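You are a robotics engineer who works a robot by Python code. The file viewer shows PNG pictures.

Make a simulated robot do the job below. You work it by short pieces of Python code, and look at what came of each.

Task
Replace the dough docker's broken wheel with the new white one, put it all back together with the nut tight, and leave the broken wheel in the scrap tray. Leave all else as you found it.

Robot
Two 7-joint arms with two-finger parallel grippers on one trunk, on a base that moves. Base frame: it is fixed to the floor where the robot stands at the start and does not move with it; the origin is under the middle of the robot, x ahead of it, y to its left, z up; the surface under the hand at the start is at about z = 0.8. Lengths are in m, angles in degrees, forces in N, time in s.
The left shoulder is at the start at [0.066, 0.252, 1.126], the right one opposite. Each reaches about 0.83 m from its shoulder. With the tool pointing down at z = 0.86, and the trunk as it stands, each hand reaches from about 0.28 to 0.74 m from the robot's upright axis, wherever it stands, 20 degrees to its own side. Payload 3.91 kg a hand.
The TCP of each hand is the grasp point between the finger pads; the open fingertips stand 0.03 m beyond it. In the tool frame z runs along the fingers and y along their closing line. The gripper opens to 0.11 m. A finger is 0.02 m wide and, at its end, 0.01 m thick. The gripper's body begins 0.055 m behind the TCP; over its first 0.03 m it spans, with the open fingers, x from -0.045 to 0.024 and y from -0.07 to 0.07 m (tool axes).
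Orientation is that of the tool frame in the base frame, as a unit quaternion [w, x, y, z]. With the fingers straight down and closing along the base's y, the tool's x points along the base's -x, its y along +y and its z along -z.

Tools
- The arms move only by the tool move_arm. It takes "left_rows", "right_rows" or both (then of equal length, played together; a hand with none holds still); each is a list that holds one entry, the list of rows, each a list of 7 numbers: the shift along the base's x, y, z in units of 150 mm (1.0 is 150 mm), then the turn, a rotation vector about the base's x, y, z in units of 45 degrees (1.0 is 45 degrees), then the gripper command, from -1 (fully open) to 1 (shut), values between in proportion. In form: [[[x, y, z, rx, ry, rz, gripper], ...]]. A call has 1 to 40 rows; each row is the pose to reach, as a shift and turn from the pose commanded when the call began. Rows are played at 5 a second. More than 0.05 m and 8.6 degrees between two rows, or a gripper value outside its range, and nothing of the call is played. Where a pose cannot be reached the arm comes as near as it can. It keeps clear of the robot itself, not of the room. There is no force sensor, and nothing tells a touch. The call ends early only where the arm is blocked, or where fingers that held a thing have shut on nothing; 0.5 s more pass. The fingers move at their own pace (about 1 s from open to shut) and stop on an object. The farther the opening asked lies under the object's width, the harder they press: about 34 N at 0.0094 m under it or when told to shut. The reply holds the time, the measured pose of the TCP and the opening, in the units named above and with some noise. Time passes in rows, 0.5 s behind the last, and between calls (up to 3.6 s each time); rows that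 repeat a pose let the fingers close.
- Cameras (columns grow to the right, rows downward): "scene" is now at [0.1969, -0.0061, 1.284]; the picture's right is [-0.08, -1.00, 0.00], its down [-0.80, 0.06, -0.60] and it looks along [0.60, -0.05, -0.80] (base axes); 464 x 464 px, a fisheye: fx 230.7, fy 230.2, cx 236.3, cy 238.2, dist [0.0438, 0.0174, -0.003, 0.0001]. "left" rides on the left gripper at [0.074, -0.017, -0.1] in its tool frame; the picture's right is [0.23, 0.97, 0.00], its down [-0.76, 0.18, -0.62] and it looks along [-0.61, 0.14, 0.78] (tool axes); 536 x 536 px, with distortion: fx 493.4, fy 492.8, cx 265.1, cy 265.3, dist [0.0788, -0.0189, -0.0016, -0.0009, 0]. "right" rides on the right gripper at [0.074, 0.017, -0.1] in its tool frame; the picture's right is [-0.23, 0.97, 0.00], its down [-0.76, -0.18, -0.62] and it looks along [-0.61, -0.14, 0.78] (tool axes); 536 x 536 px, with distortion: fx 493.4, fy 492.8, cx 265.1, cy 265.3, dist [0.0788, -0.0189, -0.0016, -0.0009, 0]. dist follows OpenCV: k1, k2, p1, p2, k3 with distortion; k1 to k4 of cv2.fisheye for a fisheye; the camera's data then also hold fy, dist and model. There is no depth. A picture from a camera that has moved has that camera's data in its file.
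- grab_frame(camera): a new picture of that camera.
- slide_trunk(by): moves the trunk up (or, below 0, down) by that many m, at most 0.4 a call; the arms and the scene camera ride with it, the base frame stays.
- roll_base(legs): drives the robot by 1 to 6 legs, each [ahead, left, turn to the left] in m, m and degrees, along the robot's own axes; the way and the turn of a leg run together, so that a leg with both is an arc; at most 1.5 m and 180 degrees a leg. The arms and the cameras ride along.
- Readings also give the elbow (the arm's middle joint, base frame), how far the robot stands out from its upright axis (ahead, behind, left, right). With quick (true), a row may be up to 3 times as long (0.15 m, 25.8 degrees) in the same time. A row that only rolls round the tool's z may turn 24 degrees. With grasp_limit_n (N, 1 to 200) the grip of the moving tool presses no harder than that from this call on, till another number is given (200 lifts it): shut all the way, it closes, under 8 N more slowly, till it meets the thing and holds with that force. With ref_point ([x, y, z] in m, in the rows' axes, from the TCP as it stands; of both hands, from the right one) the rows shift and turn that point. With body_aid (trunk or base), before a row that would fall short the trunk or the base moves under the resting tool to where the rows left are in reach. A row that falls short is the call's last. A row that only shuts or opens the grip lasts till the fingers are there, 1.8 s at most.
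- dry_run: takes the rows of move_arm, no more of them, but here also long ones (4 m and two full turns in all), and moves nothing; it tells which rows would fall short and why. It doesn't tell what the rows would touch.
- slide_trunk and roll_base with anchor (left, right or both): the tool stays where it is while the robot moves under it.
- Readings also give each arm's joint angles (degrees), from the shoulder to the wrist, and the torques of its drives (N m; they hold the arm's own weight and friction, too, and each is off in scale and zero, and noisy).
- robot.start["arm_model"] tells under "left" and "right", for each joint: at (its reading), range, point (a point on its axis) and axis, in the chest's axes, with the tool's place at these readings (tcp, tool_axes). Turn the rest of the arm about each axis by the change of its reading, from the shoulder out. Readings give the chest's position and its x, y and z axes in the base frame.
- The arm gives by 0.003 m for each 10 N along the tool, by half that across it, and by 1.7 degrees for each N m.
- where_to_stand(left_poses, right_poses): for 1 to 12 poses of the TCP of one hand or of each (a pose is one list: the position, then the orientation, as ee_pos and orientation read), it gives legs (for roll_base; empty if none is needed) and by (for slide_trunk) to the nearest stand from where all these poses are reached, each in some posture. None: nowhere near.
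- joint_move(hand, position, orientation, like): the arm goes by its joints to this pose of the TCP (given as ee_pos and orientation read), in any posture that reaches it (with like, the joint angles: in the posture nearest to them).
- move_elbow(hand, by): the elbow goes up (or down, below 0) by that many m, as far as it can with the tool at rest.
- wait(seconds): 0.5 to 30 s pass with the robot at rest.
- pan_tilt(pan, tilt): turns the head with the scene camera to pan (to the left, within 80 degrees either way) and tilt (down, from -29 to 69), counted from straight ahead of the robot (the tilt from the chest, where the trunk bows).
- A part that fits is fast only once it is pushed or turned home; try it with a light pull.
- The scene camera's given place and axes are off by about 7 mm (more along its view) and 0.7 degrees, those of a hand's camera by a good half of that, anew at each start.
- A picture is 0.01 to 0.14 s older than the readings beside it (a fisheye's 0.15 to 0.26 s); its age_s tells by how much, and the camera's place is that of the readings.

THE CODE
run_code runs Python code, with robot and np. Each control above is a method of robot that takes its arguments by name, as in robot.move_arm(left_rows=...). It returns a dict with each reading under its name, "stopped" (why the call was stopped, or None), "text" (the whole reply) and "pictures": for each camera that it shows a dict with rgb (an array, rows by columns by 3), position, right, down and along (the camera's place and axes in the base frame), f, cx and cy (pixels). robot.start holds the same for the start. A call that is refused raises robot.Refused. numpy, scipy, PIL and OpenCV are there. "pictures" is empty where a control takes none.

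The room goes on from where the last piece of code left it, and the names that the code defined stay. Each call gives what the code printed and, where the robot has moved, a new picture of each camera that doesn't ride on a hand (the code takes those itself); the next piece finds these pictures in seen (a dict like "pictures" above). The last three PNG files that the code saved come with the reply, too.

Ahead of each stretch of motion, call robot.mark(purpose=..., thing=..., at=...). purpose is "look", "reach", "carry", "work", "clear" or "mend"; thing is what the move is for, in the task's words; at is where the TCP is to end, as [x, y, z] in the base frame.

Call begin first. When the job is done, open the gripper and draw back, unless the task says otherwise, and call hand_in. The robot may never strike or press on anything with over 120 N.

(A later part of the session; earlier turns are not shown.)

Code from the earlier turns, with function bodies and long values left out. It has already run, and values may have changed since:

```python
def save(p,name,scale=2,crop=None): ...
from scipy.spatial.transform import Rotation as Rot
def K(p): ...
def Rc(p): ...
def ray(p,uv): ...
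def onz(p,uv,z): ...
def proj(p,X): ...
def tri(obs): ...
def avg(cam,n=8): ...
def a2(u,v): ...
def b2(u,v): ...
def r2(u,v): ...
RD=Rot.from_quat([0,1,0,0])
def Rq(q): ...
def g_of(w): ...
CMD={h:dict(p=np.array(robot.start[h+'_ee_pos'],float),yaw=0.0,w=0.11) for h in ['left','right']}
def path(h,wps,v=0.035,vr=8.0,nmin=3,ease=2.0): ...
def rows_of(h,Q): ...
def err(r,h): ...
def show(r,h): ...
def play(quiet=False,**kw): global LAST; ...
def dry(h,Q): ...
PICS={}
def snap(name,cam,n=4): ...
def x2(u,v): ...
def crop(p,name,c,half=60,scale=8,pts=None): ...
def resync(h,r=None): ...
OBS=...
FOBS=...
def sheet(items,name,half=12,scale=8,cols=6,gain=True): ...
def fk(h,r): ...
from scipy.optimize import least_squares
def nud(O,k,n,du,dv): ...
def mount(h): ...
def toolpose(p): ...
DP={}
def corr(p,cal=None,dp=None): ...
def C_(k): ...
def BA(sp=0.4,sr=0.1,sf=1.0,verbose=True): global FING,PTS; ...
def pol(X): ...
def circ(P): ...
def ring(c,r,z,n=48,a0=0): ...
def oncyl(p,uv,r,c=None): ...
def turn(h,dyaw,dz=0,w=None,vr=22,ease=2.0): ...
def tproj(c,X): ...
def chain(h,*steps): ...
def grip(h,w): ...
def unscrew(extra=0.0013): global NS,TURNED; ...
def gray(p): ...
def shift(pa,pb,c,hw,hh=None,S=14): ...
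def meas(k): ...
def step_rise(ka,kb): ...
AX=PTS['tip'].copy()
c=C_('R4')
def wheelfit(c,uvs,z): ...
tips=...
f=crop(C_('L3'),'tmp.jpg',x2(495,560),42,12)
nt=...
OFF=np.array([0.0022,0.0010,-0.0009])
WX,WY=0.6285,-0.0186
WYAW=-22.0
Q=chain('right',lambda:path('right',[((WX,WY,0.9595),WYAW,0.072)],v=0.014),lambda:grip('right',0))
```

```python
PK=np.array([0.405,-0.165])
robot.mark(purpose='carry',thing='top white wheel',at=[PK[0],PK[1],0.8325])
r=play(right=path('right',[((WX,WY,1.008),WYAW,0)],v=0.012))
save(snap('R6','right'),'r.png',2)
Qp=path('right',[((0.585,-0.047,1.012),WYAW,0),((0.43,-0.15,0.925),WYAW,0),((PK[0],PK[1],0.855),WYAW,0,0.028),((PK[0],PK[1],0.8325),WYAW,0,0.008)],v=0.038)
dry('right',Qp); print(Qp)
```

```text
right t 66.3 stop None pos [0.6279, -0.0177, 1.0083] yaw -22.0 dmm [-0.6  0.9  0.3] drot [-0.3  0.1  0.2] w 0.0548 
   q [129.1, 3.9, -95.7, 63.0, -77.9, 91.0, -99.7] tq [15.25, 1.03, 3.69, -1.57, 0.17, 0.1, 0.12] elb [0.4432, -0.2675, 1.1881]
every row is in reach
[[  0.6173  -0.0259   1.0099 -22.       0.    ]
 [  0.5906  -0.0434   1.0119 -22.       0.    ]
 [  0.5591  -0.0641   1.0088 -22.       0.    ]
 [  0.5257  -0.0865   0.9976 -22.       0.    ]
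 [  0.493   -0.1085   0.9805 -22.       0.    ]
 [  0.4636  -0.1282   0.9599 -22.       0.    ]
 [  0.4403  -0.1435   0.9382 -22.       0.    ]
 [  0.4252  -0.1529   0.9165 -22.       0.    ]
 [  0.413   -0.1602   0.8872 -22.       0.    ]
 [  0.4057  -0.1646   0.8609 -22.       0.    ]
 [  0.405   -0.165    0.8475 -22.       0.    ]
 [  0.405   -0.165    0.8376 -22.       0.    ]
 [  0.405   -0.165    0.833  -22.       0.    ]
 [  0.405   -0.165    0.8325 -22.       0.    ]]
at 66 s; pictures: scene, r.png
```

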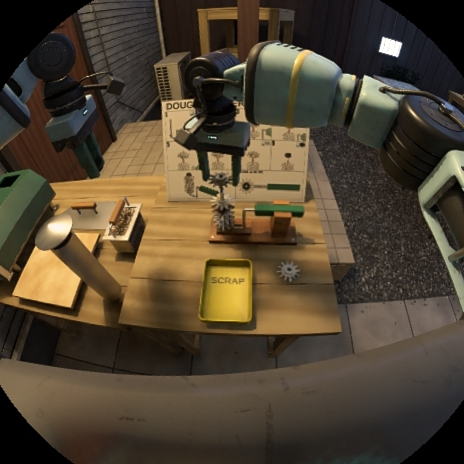

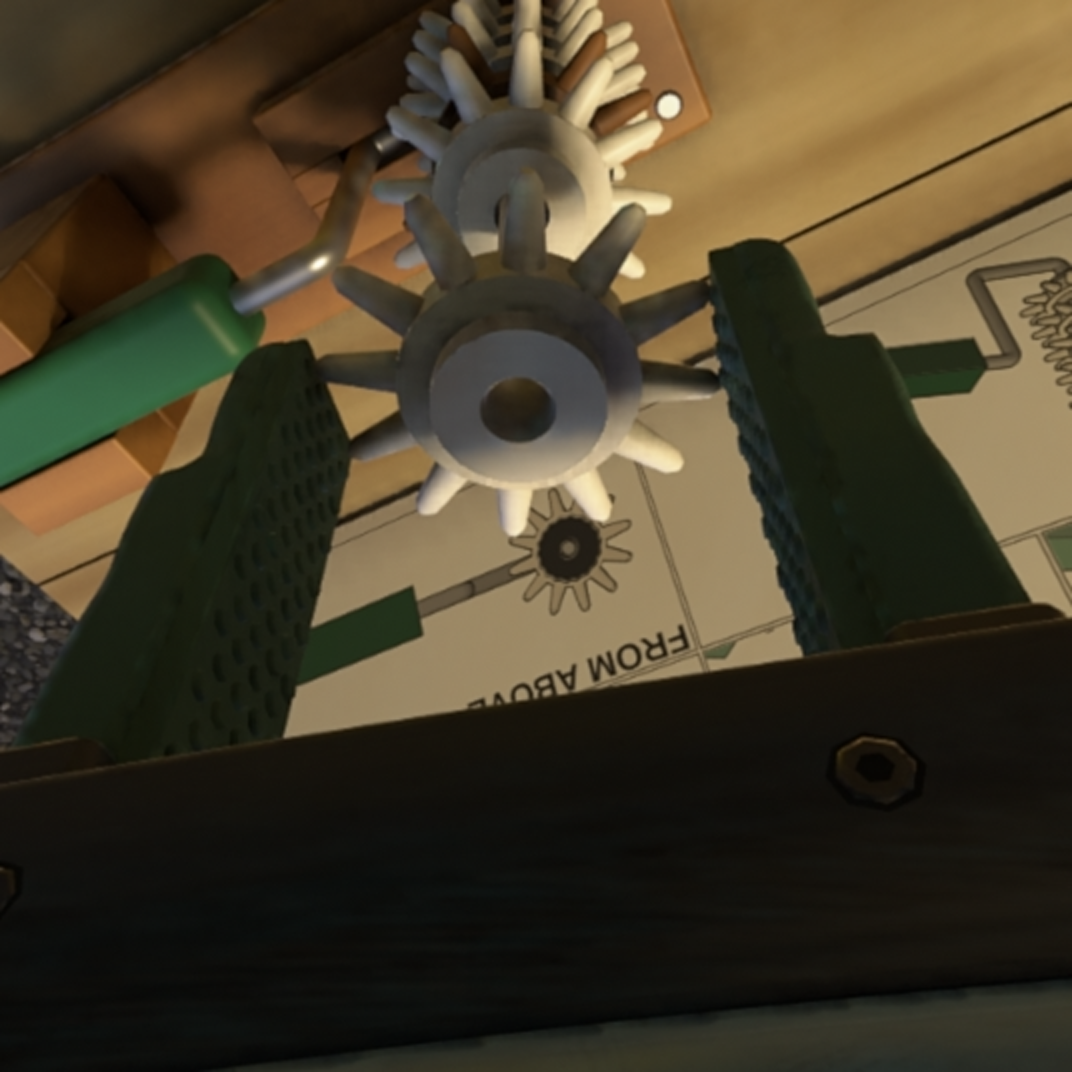

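```python
r=play(right=Qp)
save(snap('R7','right'),'r.png',2); print(toolpose(PICS['R7'])[0]); show(r,'left'); print(r['chest position'])
print(shift(PICS['R6'],PICS['R7'],x2(518,409),25))
```

```text
right t 69.2 stop None pos [0.4052, -0.1649, 0.8351] yaw -22.0 dmm [0.2 0.1 2.6] drot [-0.4 -0.   0.2] w 0.0548 
   q [117.0, 39.0, -110.4, 129.9, -104.1, 74.8, -65.4] tq [8.6, -0.4, 2.86, 0.8, -0.06, -0.13, 0.18] elb [0.3932, -0.4567, 1.1139]
[ 0.405  -0.1662  0.8353]
left t 69.2 stop None pos [0.6006, 0.2177, 1.0894] yaw 95.0 dmm [ 0.6 -2.3 -0.6] drot [-0.2  0.1 -0.1] w 0.0289 
   q [133.0, 39.6, -86.8, 86.1, 101.3, -103.4, 143.2] tq [20.07, -2.52, 7.04, -1.17, -0.15, 0.11, -0.17] elb [0.3795, 0.4209, 1.2041]
[0.098, -0.0202, 1.1365]
[ 0.46 -1.06  0.92]
at 69 s; pictures: scene, r.png
```

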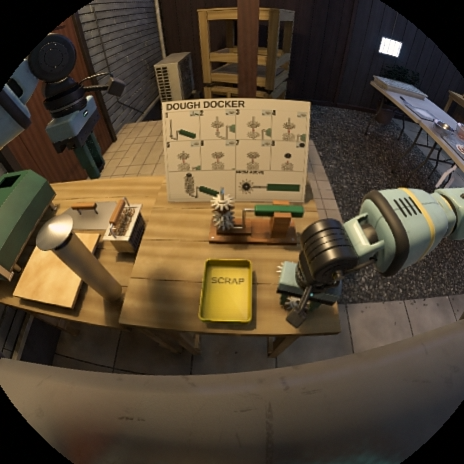

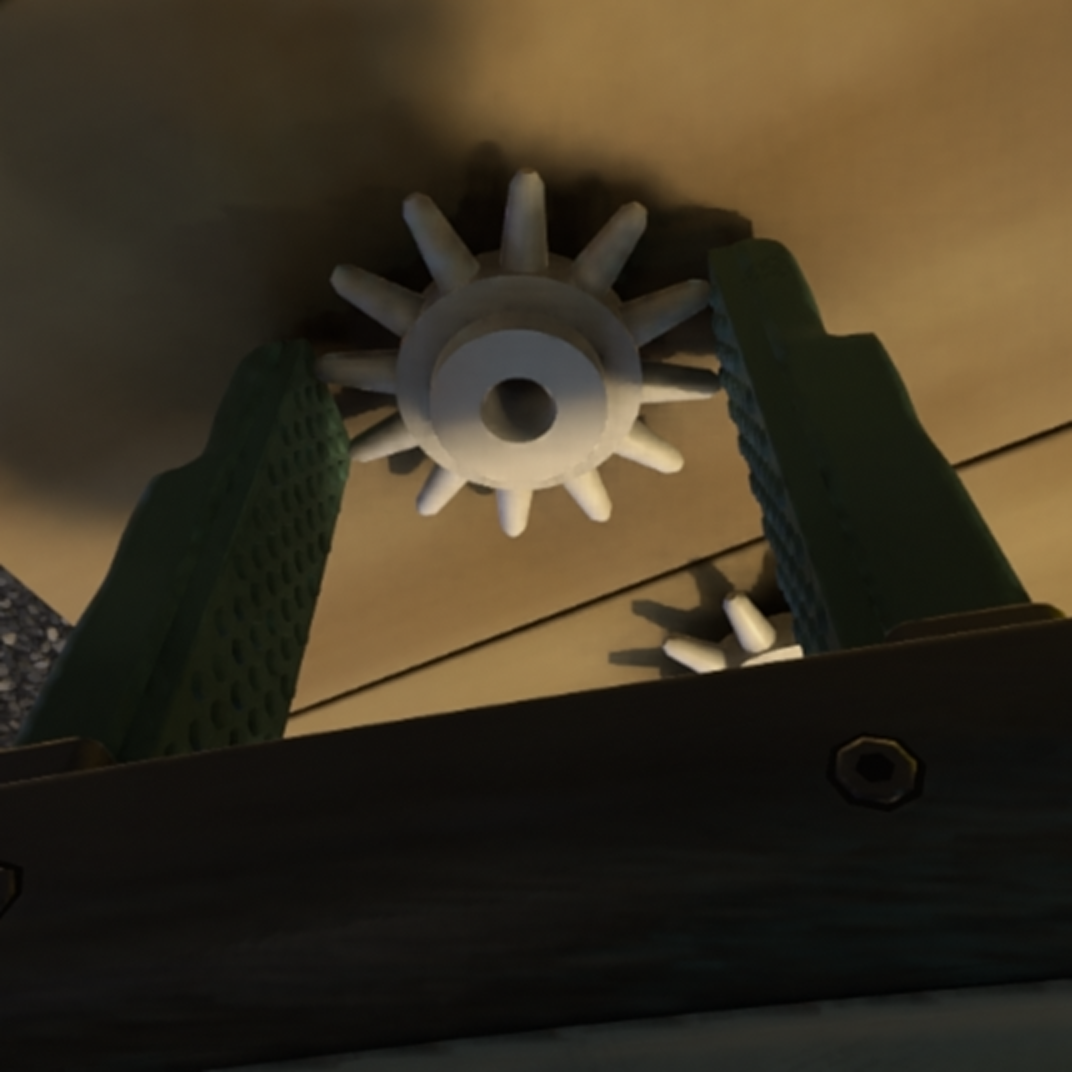

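```python
robot.mark(purpose='reach',thing='second white wheel',at=[WX,WY,0.9415])
Q=chain('right',lambda:grip('right',0.072),lambda:path('right',[((PK[0],PK[1],0.862),WYAW,0.072,0.02),((0.43,-0.15,0.925),WYAW,0.072),((0.585,-0.047,1.015),WYAW,0.072),((WX,WY-0.0005,0.998),WYAW,0.072,0.022),((WX,WY-0.0005,0.9412),WYAW,0.072,0.017)],v=0.04))
r=play(right=Q)
save(snap('R8','right'),'r.png',2); print(toolpose(PICS['R8'])[0])
```

```text
right t 73.2 stop None pos [0.6287, -0.0196, 0.9426] yaw -22.0 dmm [ 0.2 -0.5  1.4] drot [ 0.2 -0.3  0.2] w 0.0718 
   q [123.0, 4.6, -98.3, 65.1, -81.8, 84.9, -98.5] tq [15.27, 0.87, 3.7, -0.8, 0.08, -0.09, 0.2] elb [0.4479, -0.2672, 1.1551]
[ 0.6289 -0.0188  0.9414]
at 73 s; pictures: scene, r.png
```

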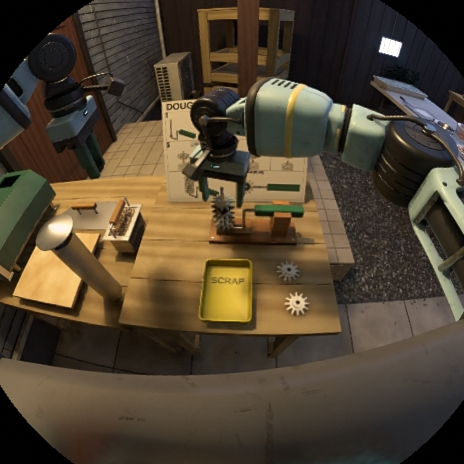

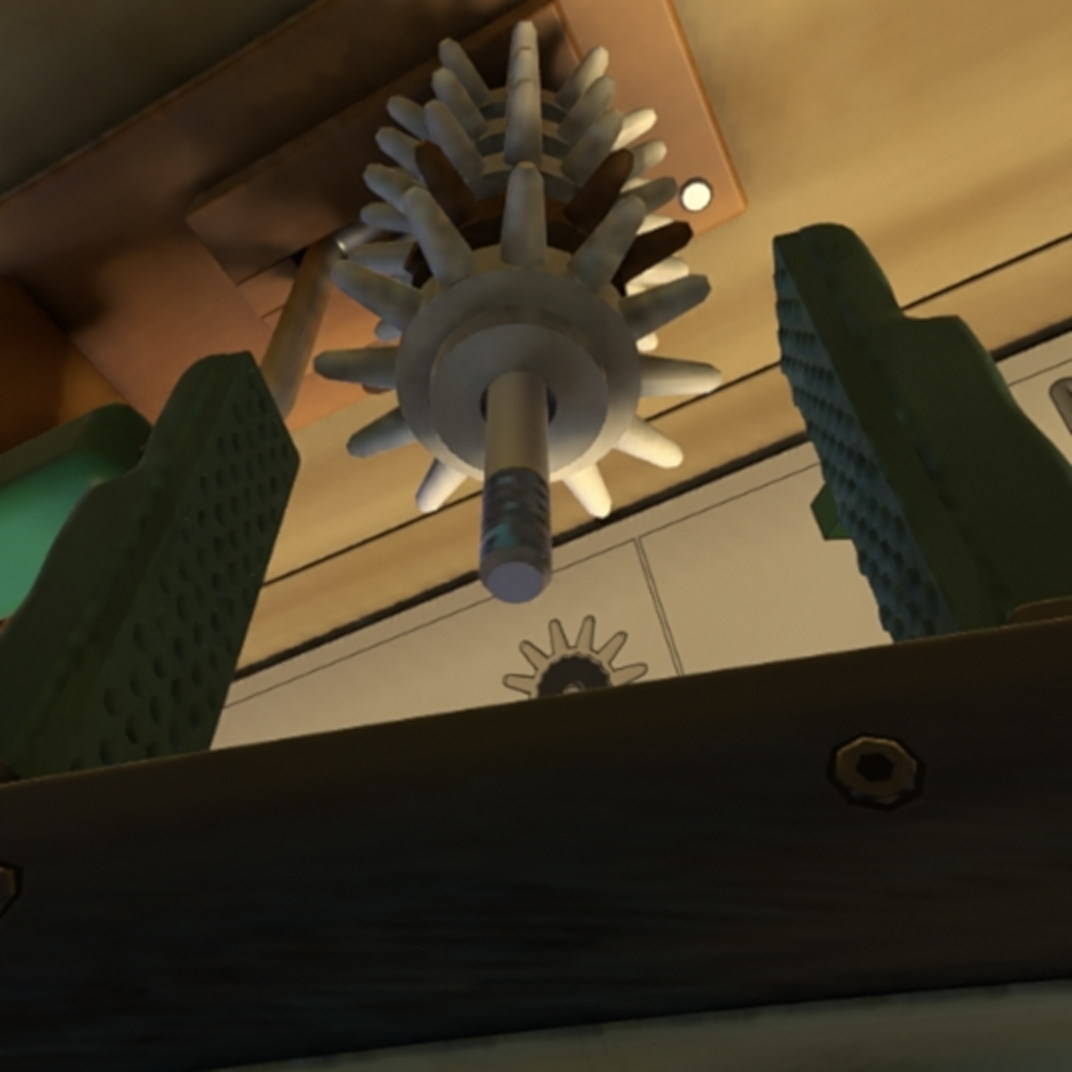

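```python
WY=-0.0191
robot.mark(purpose='carry',thing='second white wheel',at=[PK[0],PK[1],0.852])
Q=chain('right',lambda:grip('right',0),lambda:path('right',[((WX,WY,1.006),WYAW,0)],v=0.013))
r=play(right=Q)
save(snap('R9','right'),'q.png',1.5)
s=shift(PICS['R6'],PICS['R9'],x2(518,409),45); s2=shift(PICS['R6'],PICS['R9'],x2(240,290),25); print(s,s2)
if not r['stopped'] and abs(r['right_gripper_width']-0.0548)<0.002 and abs(s[1])<5 and abs(s2[1])<5:
    r=play(right=path('right',[((0.585,-0.047,1.012),WYAW,0),((0.43,-0.15,0.935),WYAW,0),((PK[0],PK[1],0.872),WYAW,0,0.028),((PK[0],PK[1],0.852),WYAW,0,0.007)],v=0.038))
    save(snap('R10','right'),'r.png',1.5); print(toolpose(PICS['R10'])[0])
```

```text
right t 76.1 stop None pos [0.6281, -0.0197, 1.0064] yaw -22.0 dmm [-0.4 -0.6  0.4] drot [ 0.2 -0.3  0.2] w 0.0546 
   q [128.2, 4.3, -95.0, 63.4, -78.8, 90.8, -99.5] tq [15.39, 1.48, 3.64, -0.67, 0.2, 0.12, 0.19] elb [0.4432, -0.2657, 1.1852]
[-0.14 -2.33  0.99] [-3.2   0.67  0.99]
right t 79.0 stop None pos [0.4042, -0.1658, 0.8531] yaw -22.0 dmm [-0.8 -0.8  1.1] drot [-0.1 -0.1  0.4] w 0.0546 
   q [119.8, 39.8, -108.8, 131.5, -100.8, 76.0, -65.4] tq [9.23, 0.11, 3.26, 0.55, 0.0, -0.08, 0.11] elb [0.3899, -0.4665, 1.1231]
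[ 0.4047 -0.1662  0.8529]
at 79 s; pictures: scene, q.png, r.png
```

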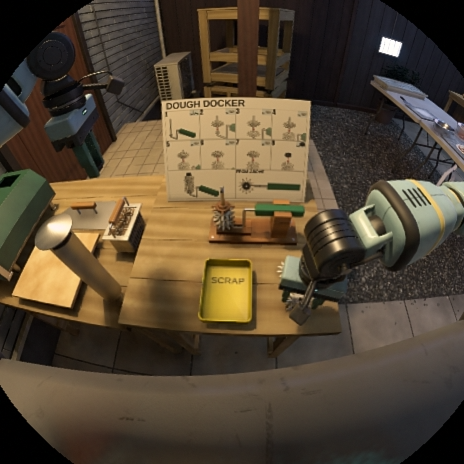

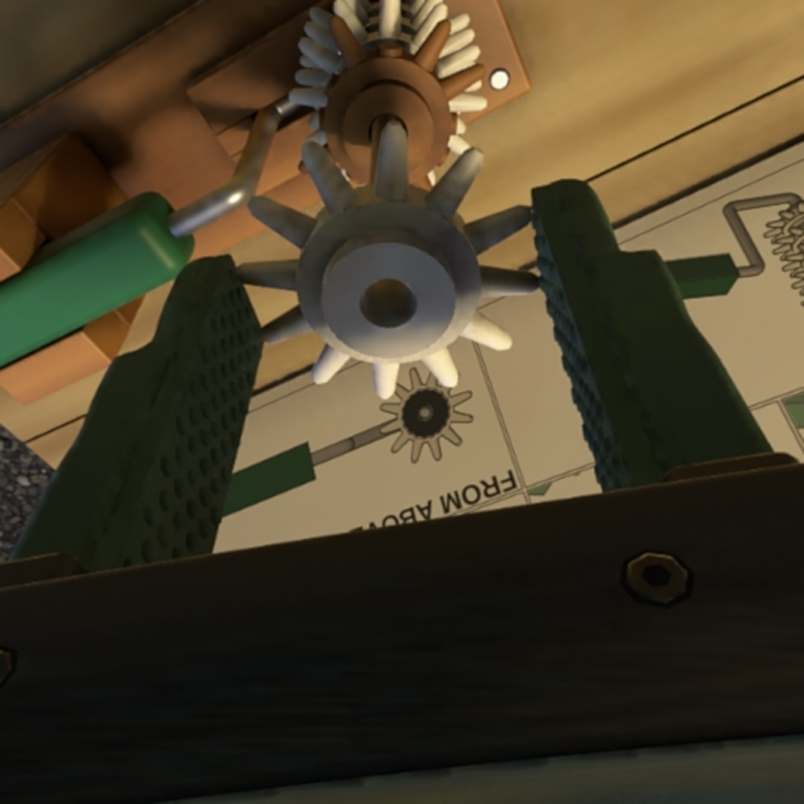

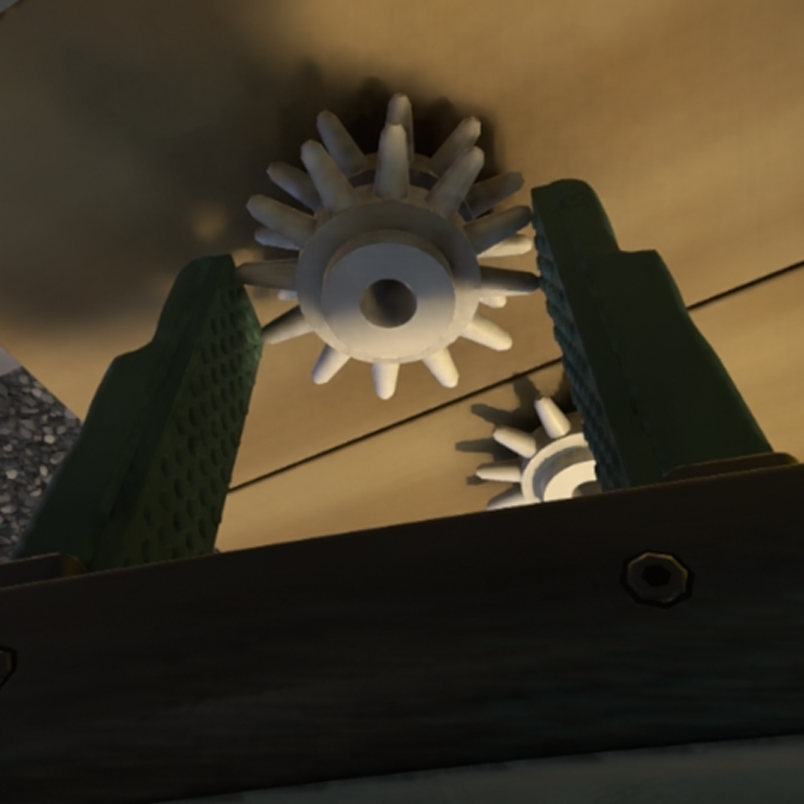

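```python
BY=-52.
robot.mark(purpose='reach',thing='broken wheel',at=[WX,WY,0.9225])
Q=chain('right',lambda:grip('right',0.072),lambda:path('right',[((PK[0],PK[1],0.882),WYAW,0.072,0.02),((0.43,-0.15,0.94),-27,0.07),((0.585,-0.047,1.015),-48,0.062),((WX,WY,0.995),BY,0.06,0.022),((WX,WY,0.9225),BY,0.06,0.019)],v=0.04))
r=play(right=Q)
save(snap('R11','right'),'r.png',2); print(toolpose(PICS['R11'])[0])
```

```text
right t 83.0 stop None pos [0.6275, -0.0182, 0.924] yaw -52.0 dmm [-1.   0.9  1.5] drot [-0.4  0.  -0.1] w 0.0606 
   q [122.1, 4.1, -100.3, 64.8, -81.9, 83.1, -68.1] tq [15.29, 1.05, 4.1, -0.97, 0.07, -0.04, 0.08] elb [0.4488, -0.2633, 1.1466]
[ 0.6278 -0.0185  0.9212]
at 83 s; pictures: scene, r.png
```

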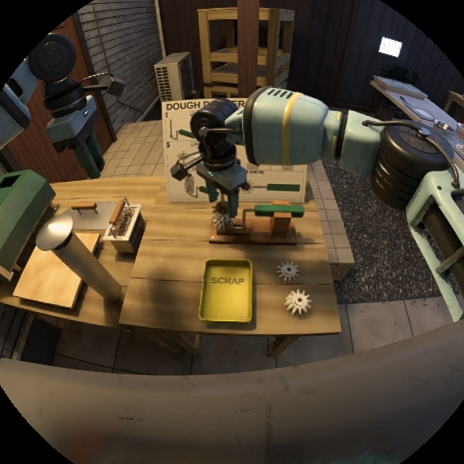

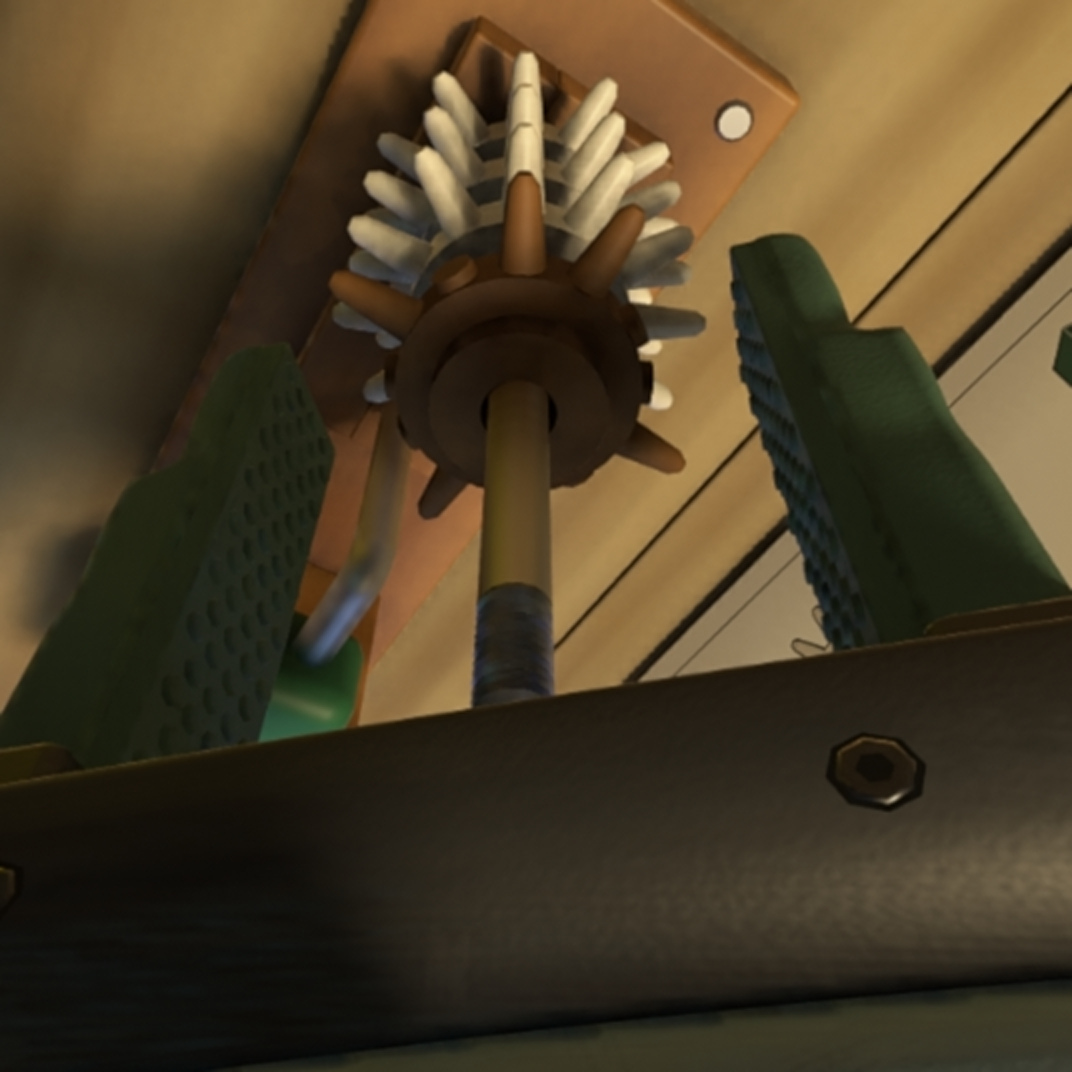

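```python
TR=np.array([0.455,-0.013])
robot.mark(purpose='carry',thing='broken wheel',at=[TR[0],TR[1],0.8365])
Q=chain('right',lambda:grip('right',0),lambda:path('right',[((WX,WY,1.006),BY,0)],v=0.014))
r=play(right=Q)
save(snap('R12','right'),'q.png',1.5)
Qp=path('right',[((0.585,-0.018,1.01),BY,0),((0.475,-0.014,0.93),-45,0),((TR[0],TR[1],0.86),-43,0,0.028),((TR[0],TR[1],0.8365),-43,0,0.008)],v=0.038)
dry('right',Qp)
print(onz(PICS['S2'],[(201,320),(252,321),(206,260),(252,261)],0.825))
```

```text
right t 86.6 stop None pos [0.6269, -0.0181, 1.0055] yaw -52.0 dmm [-1.6  1.  -0.5] drot [-0.4  0.  -0.1] w 0.0364 
   q [128.8, 3.8, -96.0, 63.1, -77.9, 90.6, -69.2] tq [15.28, 1.85, 3.63, -1.0, 0.14, 0.01, 0.17] elb [0.4434, -0.2643, 1.1888]
every row is in reach
[[ 0.3858  0.0349  0.825 ]
 [ 0.3765 -0.0681  0.825 ]
 [ 0.5296  0.0227  0.825 ]
 [ 0.5188 -0.084   0.825 ]]
at 87 s; pictures: scene, q.png
```

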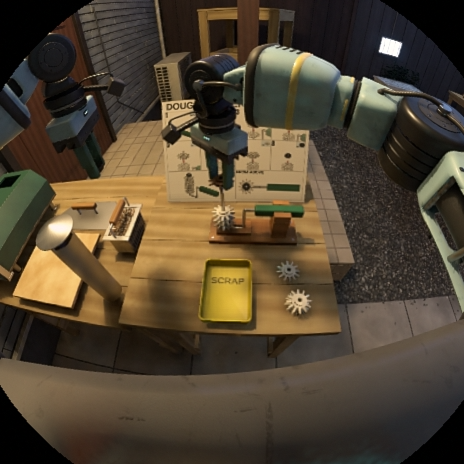

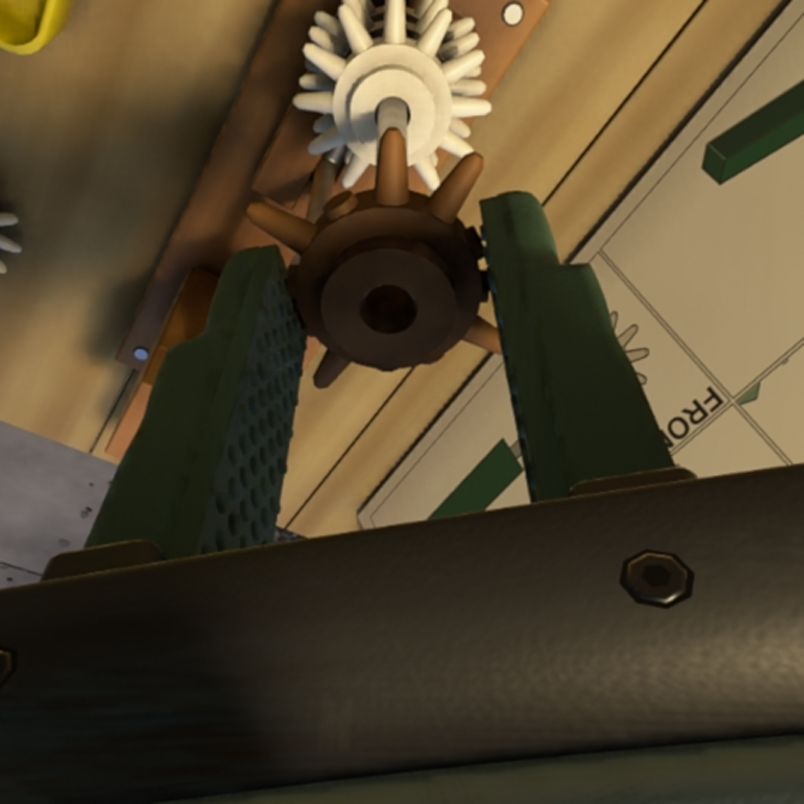

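```python
r=play(right=Qp)
save(snap('R13','right'),'q.png',1.5); print(toolpose(PICS['R13'])[0])
c=C_('R10'); P=onz(c,[r2(543,402),r2(499,435),r2(481,470)],0.81); print(P)
c=C_('R7'); P2=onz(c,[x2(735,599),x2(671,646)],0.81); print(P2)
N0=np.array([0.4897,-0.1623]); 
for X in list(P)+list(P2): d=X[:2]-N0; print(np.hypot(*d),np.degrees(np.arctan2(d[1],d[0]))%360)
```

```text
right t 89.2 stop None pos [0.4566, -0.0116, 0.8381] yaw -43.0 dmm [1.6 1.4 1.6] drot [-0.2 -0.2 -0.2] w 0.0364 
   q [118.9, 10.5, -108.1, 104.5, -93.7, 72.7, -42.6] tq [10.65, -0.55, 3.82, 0.97, 0.16, -0.06, 0.19] elb [0.4476, -0.3072, 1.1208]
[ 0.4566 -0.0127  0.8382]
[[ 0.4625 -0.1609  0.81  ]
 [ 0.4658 -0.1751  0.81  ]
 [ 0.4739 -0.1853  0.81  ]]
[[ 0.4617 -0.1612  0.81  ]
 [ 0.4655 -0.1758  0.81  ]]
0.02725599920135935 177.06458190160643
0.0271390317297645 208.20813048290876
0.027871597933323798 235.45555336538763
0.02803132189667845 177.83864077802795
0.027688068307759602 209.06339856642148
at 89 s; pictures: scene, q.png
```

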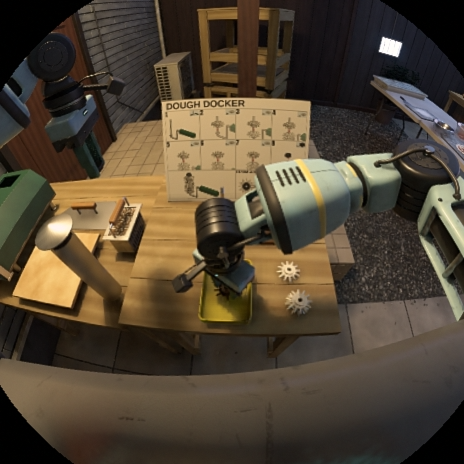

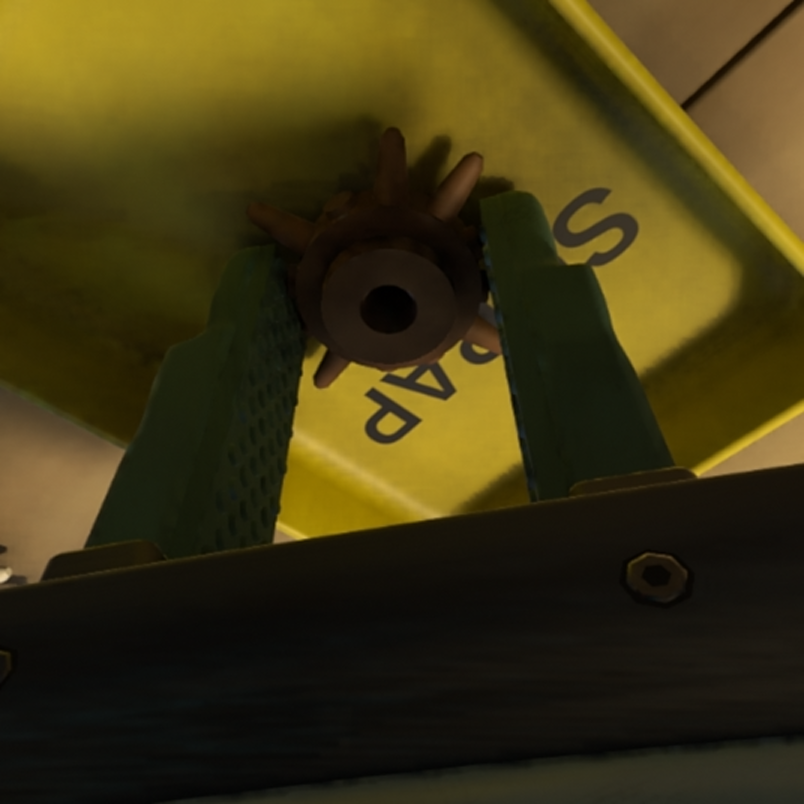

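```python
robot.mark(purpose='reach',thing='new white wheel',at=[N0[0],N0[1],0.834])
Q=chain('right',lambda:grip('right',0.054),lambda:path('right',[((TR[0],TR[1],0.868),-43,0.054,0.02),((0.463,-0.05,0.895),-37,0.064),((0.484,-0.14,0.89),-21,0.072),((N0[0],N0[1],0.856),-18,0.072,0.025)],v=0.035))
r=play(right=Q)
save(snap('R14','right'),'r.png',2); print(toolpose(PICS['R14'])[0])
```

```text
right t 92.0 stop None pos [0.4905, -0.1633, 0.8575] yaw -18.0 dmm [ 0.8 -1.   1.5] drot [ 0.1 -0.  -0.1] w 0.0721 
   q [122.1, 35.8, -109.8, 114.1, -93.8, 72.8, -83.7] tq [12.15, -0.44, 4.14, 0.7, 0.12, 0.04, 0.2] elb [0.4037, -0.4453, 1.1412]
[ 0.4906 -0.1632  0.8557]
at 92 s; pictures: scene, r.png
```

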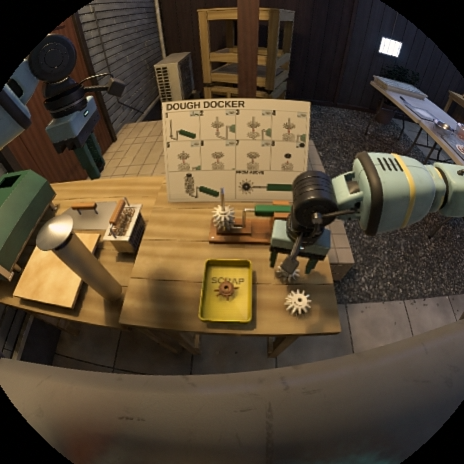

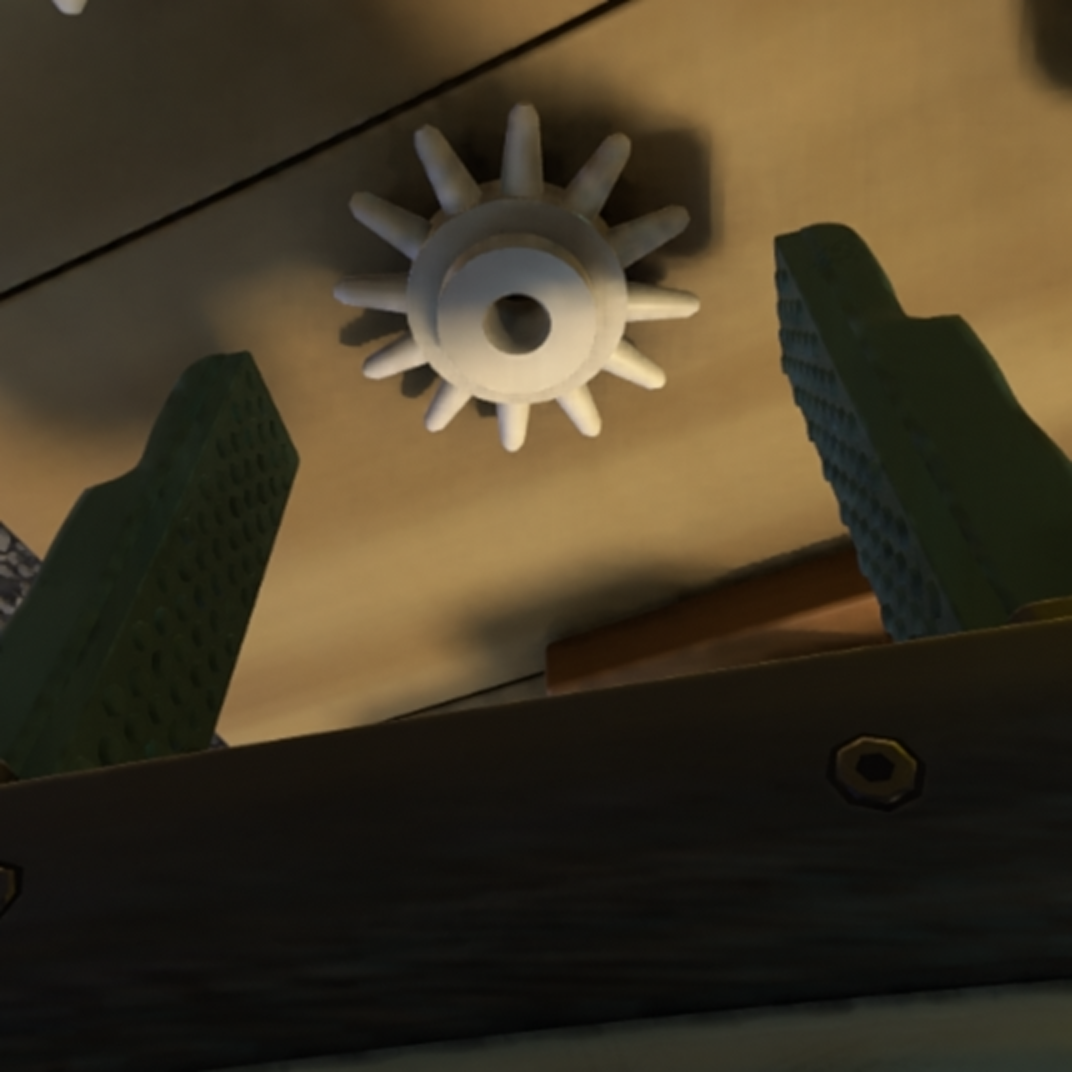

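```python
def wpose(c,uvs,hole=None,r=0.0287):
    """wheel centre (spike plane) and angle in the tool frame"""
    P=onz(c,uvs,c['t'][2]-0.03); P=(P-P.mean(0))@c['R']; a=np.arctan2(P[:,1],P[:,0]); a0=np.angle(np.exp(12j*(a-np.pi/12)).mean())/12
    k=np.round((a-a0-np.pi/12)/(np.pi/6))*np.pi/6+np.pi/12
    def res(x):
        M=np.c_[x[0]/1000+r*np.cos(k+np.radians(x[3])),x[1]/1000+r*np.sin(k+np.radians(x[3])),np.full(len(k),x[2]/1000)]
        e=(tproj(c,M)-uvs).ravel()
        if hole is not None: e=np.r_[e,2*(tproj(c,x[:3]/1000-[0,0,0.009])-hole)]
        return e
    s=least_squares(res,[0,0,30,np.degrees(a0)]); return np.round(s.x,2),round(float(np.std(s.fun)),2)
print(wpose(C_('R7'),np.array([x2(*u) for u in [(315,368),(333,270),(411,193),(528,169),(642,203),(710,289),(720,383),(683,468),(605,522),(513,537),(420,515),(349,455)]]),x2(518,410)))
c=C_('R14')
x,e=wpose(c,np.array([x2(*u) for u in [(334,291),(351,198),(422,125),(524,101),(626,135),(689,211),(700,305),(665,385),(597,436),(512,451),(428,430),(363,374)]]),x2(517,324));print(x,e)
def intool(c,uv,z):
    d=c['R'].T@ray(c,uv);o=c['R'].T@(c['position']-c['t']); return (o+d*(z-o[2])/d[2])*1000
print(intool(C_('R7'),x2(518,410),0.0155),intool(c,x2(517,324),0.0375))
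```

```text
(array([-0.01,  0.16, 24.3 ,  0.71]), 0.81)
[ 1.49  0.16 45.89  0.51] 0.55
[ 0.0591  0.0819 15.5   ] [ 1.3551  0.0781 37.5   ]
at 92 s; pictures: none, as the robot has not moved
```

```python
t=CMD['right']['p']+c['R']@np.array([0.0013,0.0,0.0218]); print(t)
r=play(right=chain('right',lambda:path('right',[(t,-18.3,0.072)],v=0.012),lambda:grip('right',0)))
snap('R15','right'); s=shift(PICS['R7'],PICS['R15'],x2(518,409),45); print(s)
def to_axle(z0):
    p=CMD['right']['p']
    return path('right',[((p[0],p[1],p[2]+0.03),CMD['right']['yaw'],0,0.02),((p[0]+0.2*(0.585-p[0]),p[1]+0.2*(-0.047-p[1]),0.95),WYAW,0),((0.588,-0.05,1.018),WYAW,0),((WX-0.001,WY-0.001,1.013),WYAW,0,0.022),((WX,WY,1.001),WYAW,0,0.008)],v=0.038)
if abs(r['right_gripper_width']-0.0548)<0.002 and abs(s[1])<6:
    robot.mark(purpose='carry',thing='new white wheel',at=[WX,WY,0.9235])
    r=play(right=to_axle(0))
    save(snap('R16','right'),'r.png',2); print(toolpose(PICS['R16'])[0])
```

```text
[ 0.4885 -0.1619  0.8342]
right t 94.2 stop None pos [0.4884, -0.1623, 0.8344] yaw -18.3 dmm [-0.1 -0.4  0.2] drot [ 0.1 -0.   0.2] w 0.0548 
   q [119.7, 35.2, -110.9, 113.2, -96.5, 71.2, -83.1] tq [11.45, -0.07, 4.0, 0.59, 0.08, 0.02, 0.15] elb [0.4012, -0.4408, 1.1263]
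[0.44 1.26 0.99]
right t 97.2 stop None pos [0.6282, -0.0213, 1.0015] yaw -22.0 dmm [-0.3 -2.2  0.5] drot [-0.  -0.1  0.1] w 0.0548 
   q [129.6, 4.1, -98.4, 63.5, -76.0, 88.6, -99.8] tq [14.66, 0.88, 3.62, -1.94, 0.11, -0.04, 0.1] elb [0.4386, -0.266, 1.1898]
[ 0.6283 -0.0189  1.0006]
at 97 s; pictures: scene, r.png
```

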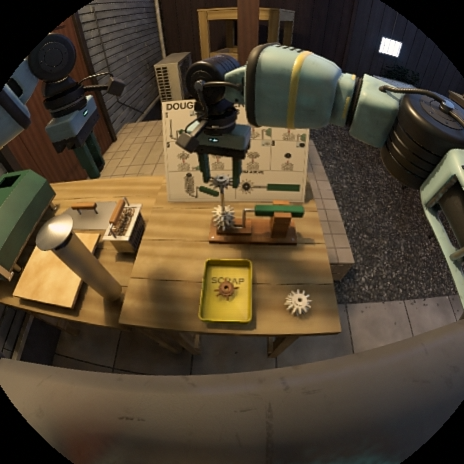

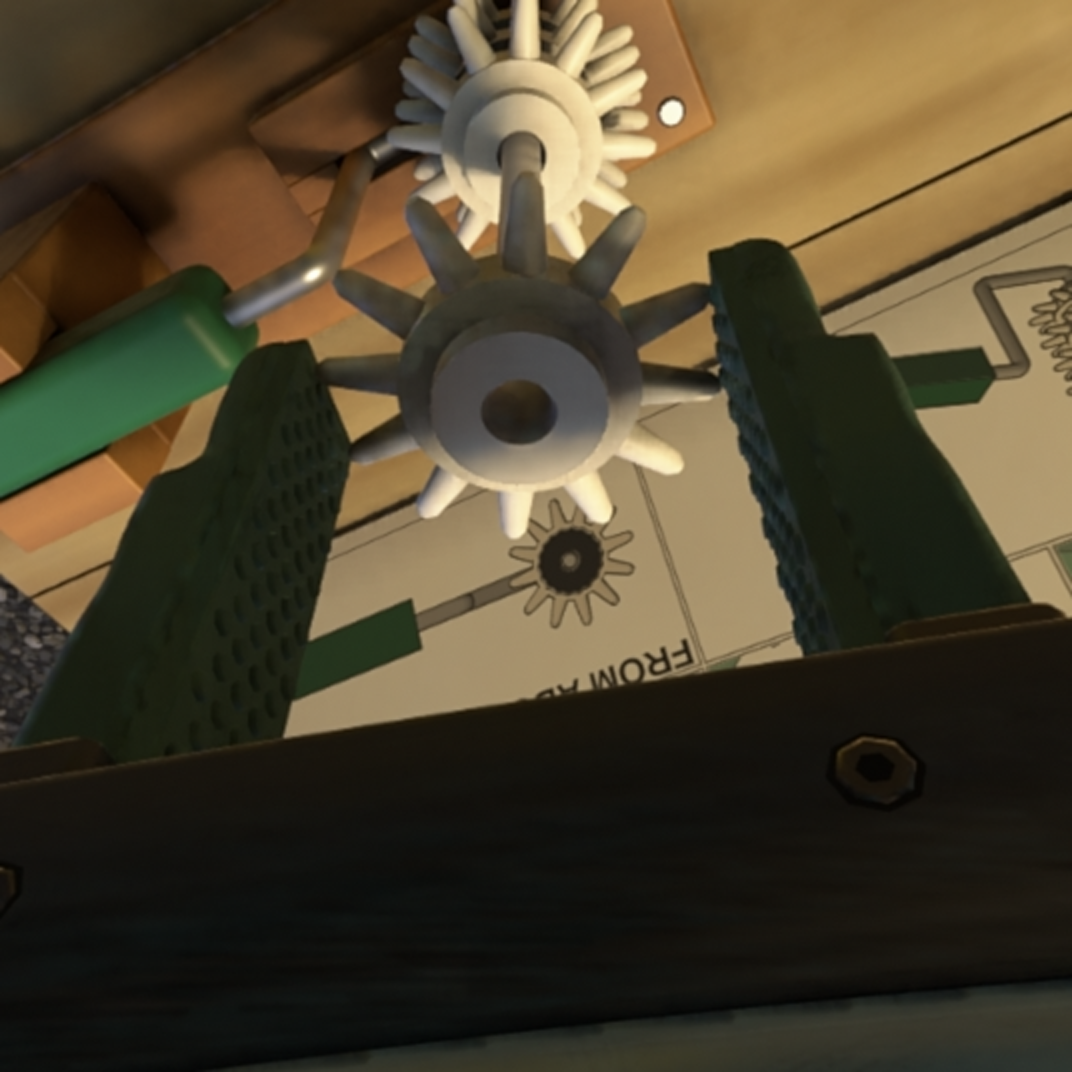

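```python
def locate(k,obs,sig=0.35):
    p=PICS[k];h=p['cam']; t0,R0_=toolpose(p); cm=p['cmd'][h]; Rc_=(Rot.from_euler('z',cm['yaw'],degrees=True)*RD)
    tp=(np.mean([t0,p['r'][h+'_ee_pos'],cm['p']],0)-t0)*1000
    rp=((Rq(p['r'][h+'_orientation'])*Rot.from_matrix(R0_).inv()).as_rotvec(degrees=True)+(Rc_*Rot.from_matrix(R0_).inv()).as_rotvec(degrees=True))/3
    def res(dp):
        q=corr(p,dp=dp); return np.r_[(dp[:3]-tp)/0.7,(dp[3:]-rp)/0.15,np.concatenate([(proj(q,X)-uv)/sig for X,uv in obs])]
    s=least_squares(res,np.zeros(6)); DP[k]=s.x; q=corr(p,dp=s.x)
    print(k,'t',q['t'],'tilt',np.round((Rot.from_matrix(q['R'])*Rc_.inv()).as_rotvec(degrees=True),2),'res',np.round(s.fun[6:]*sig,1),'axle tip in tool',np.round(q['R'].T@(AX-q['t'])*1000,2)); return q
def track(k,n,ref='R4',hw=9,guess=None):
    uv=np.array(OBS[ref][n]); s=shift(PICS[ref],PICS[k],uv,hw,S=22); return uv+s[:2]
for k in ['R6','R9','R16']:
    q=locate(k,[(PTS['FL'],track(k,'FL')),(PTS['cw'],track(k,'cw',hw=16))])
print('hole3',intool(q,x2(521,155),q['t'][2]-0.8905), onz(q,x2(521,155),0.8905))
print('held',intool(q,np.array(x2(518,410))+shift(PICS['R7'],PICS['R16'],x2(518,409),45)[:2],0.0152))
```

```text
R6 t [ 0.629  -0.0183  1.0079] tilt [-0.14 -0.03  0.37] res [-0.2  0.1  0.3 -0.2] axle tip in tool [ 0.42 -0.48 46.61]
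R9 t [ 0.629  -0.0188  1.0064] tilt [ 0.19 -0.23  0.34] res [-0.1  0.1  0.3 -0.1] axle tip in tool [ 0.67 -0.32 45.16]
R16 t [ 0.629  -0.0192  1.001 ] tilt [ 0.06 -0.12  0.33] res [-0.1  0.   0.3 -0. ] axle tip in tool [ 0.73  0.2  39.74]
hole3 [  1.5421   0.3848 110.5078] [ 0.6279 -0.0181  0.8905]
held [-0.7254  0.0984 15.2   ]
at 97 s; pictures: none, as the robot has not moved
```

```python
IX,IY=WX-0.0007,WY+0.0003
r=play(right=path('right',[((IX,IY,0.997),WYAW,0),((IX,IY,0.983),WYAW,0)],v=0.004))
save(snap('R17','right'),'r.png',2)
print(shift(PICS['R16'],PICS['R17'],x2(518,409),45))
q=locate('R17',[(PTS['FL'],track('R17','FL'))])
```

```text
right t 98.9 stop None pos [0.626, -0.0181, 0.9839] yaw -22.0 dmm [-1.8  0.7  0.9] drot [ 0.1 -0.   0.3] w 0.0548 
   q [128.1, 4.3, -99.0, 64.6, -77.1, 87.0, -99.0] tq [15.07, 1.03, 3.85, -1.95, 0.06, -0.05, 0.18] elb [0.4434, -0.2672, 1.1815]
[-0.01 -0.12  0.99]
R17 t [ 0.6273 -0.0181  0.9835] tilt [ 0.08 -0.05  0.23] res [0. 0.] axle tip in tool [-1.22 -0.12 22.2 ]
at 99 s; pictures: scene, r.png
```

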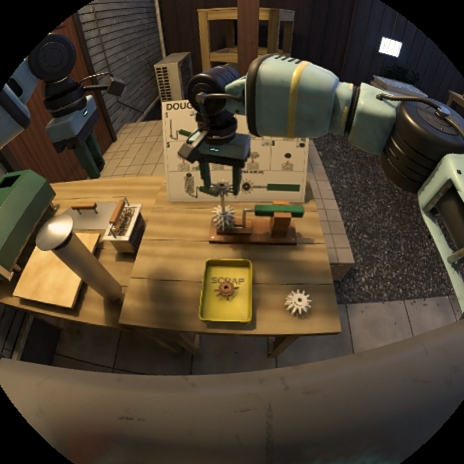

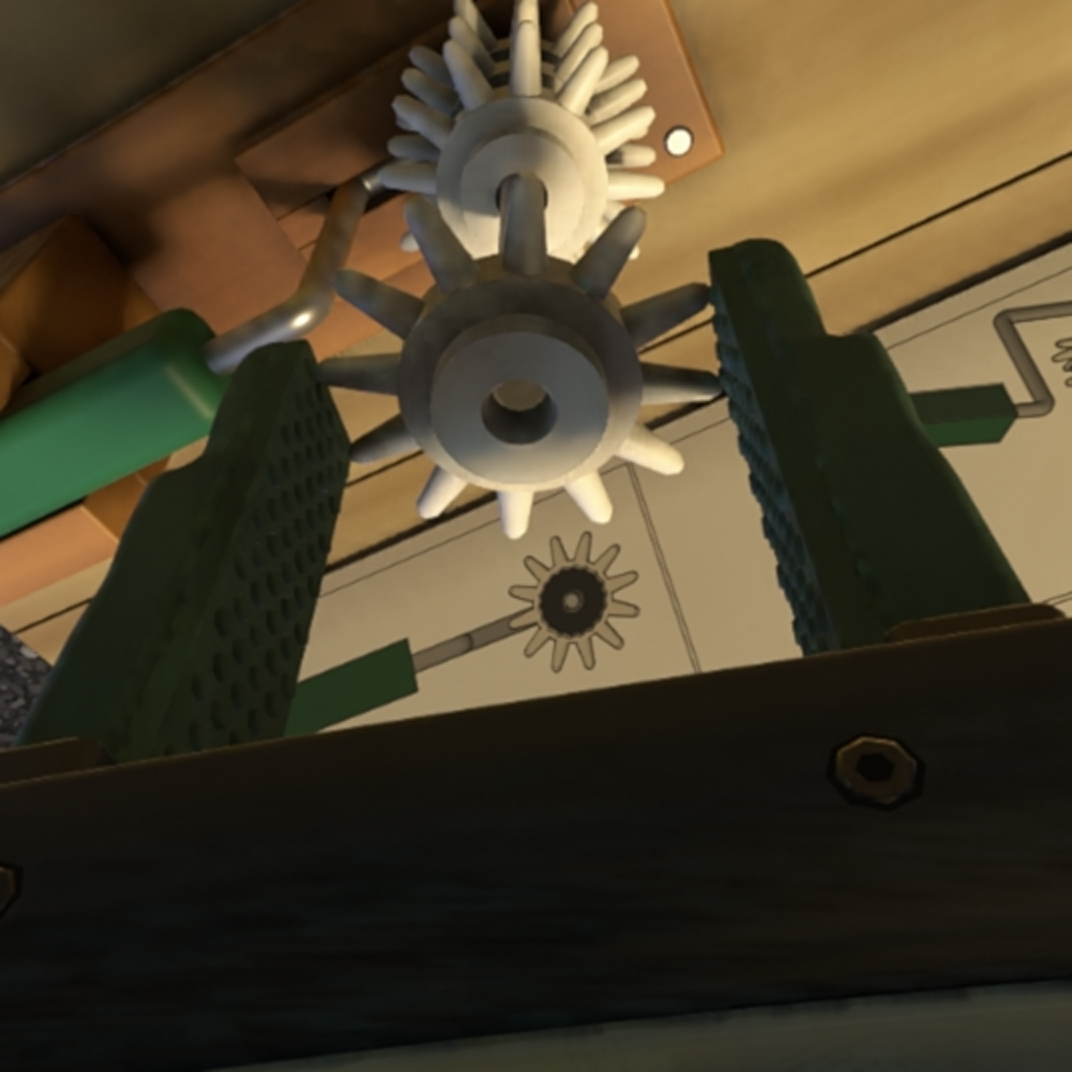

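```python
IX,IY=WX-0.0003,WY+0.0001
r=play(right=path('right',[((IX,IY,0.932),WYAW,0,0.015),((IX,IY,0.9225),WYAW,0,0.006)]))
save(snap('R18','right'),'r.png',2)
print(shift(PICS['R16'],PICS['R18'],x2(518,330),45,25),toolpose(PICS['R18'])[0])
```

```text
right t 100.5 stop None pos [0.6283, -0.0192, 0.9234] yaw -22.0 dmm [ 0.1 -0.2  0.9] drot [-0.  -0.1  0.2] w 0.0548 
   q [122.8, 4.2, -101.4, 64.9, -80.7, 82.1, -98.6] tq [15.32, 0.63, 3.93, -1.14, 0.05, -0.05, 0.16] elb [0.4489, -0.2674, 1.15]
[2.05 1.05 0.4 ] [ 0.6289 -0.0193  0.9242]
at 101 s; pictures: scene, r.png
```

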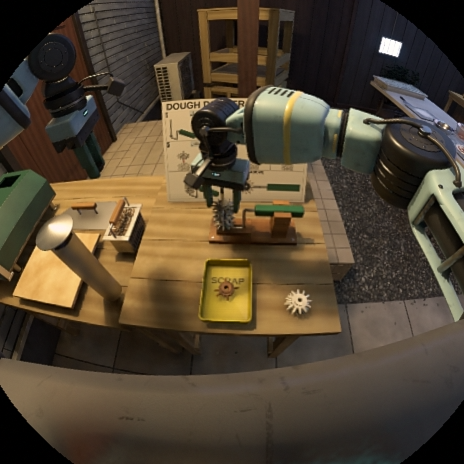

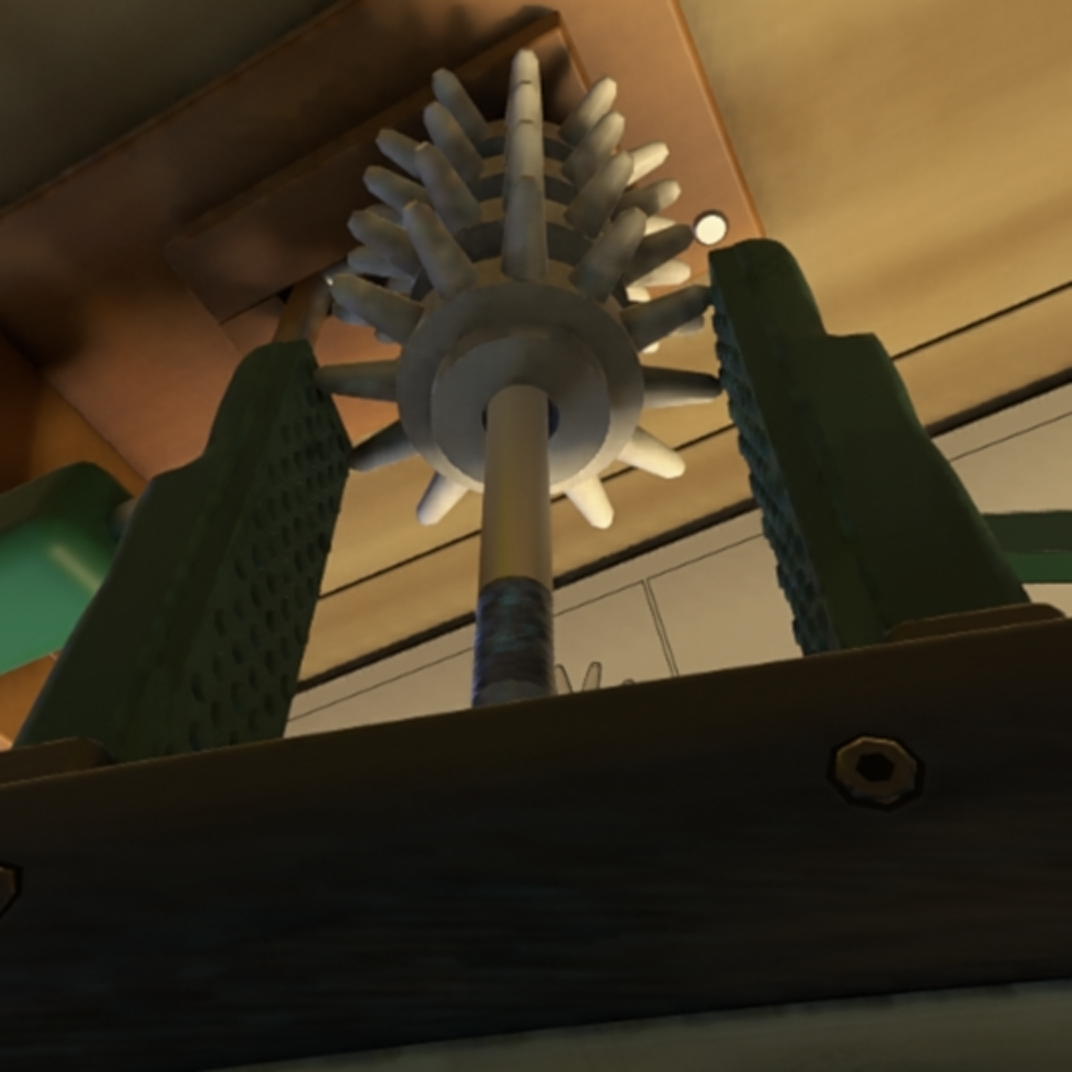

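```python
sheet([(k,PICS[k],x2(520,320)) for k in ['R11','R18']],'a.png',half=115,scale=4,cols=2)
sheet([(k,PICS[k],x2(520,320)) for k in ['R5','R8']],'b.png',half=115,scale=4,cols=2)
for u in [(421,150),(626,158),(685,235),(355,218),(443,78),(608,88),(661,152),(383,137)]: print(u,shift(PICS['R11'],PICS['R18'],x2(*u),7,S=6))
```

```text
(421, 150) [-1.37 -3.13  0.81]
(626, 158) [30.25 -1.88  0.77]
(685, 235) [-2.09 -0.39  0.89]
(355, 218) [-0.16 -2.74  0.96]
(443, 78) [-0.91 -2.05  0.98]
(608, 88) [ 0.16 -0.27  0.95]
(661, 152) [-0.69  0.02  0.97]
(383, 137) [-0.53 -1.9   0.97]
at 101 s; pictures: a.png, b.png
```

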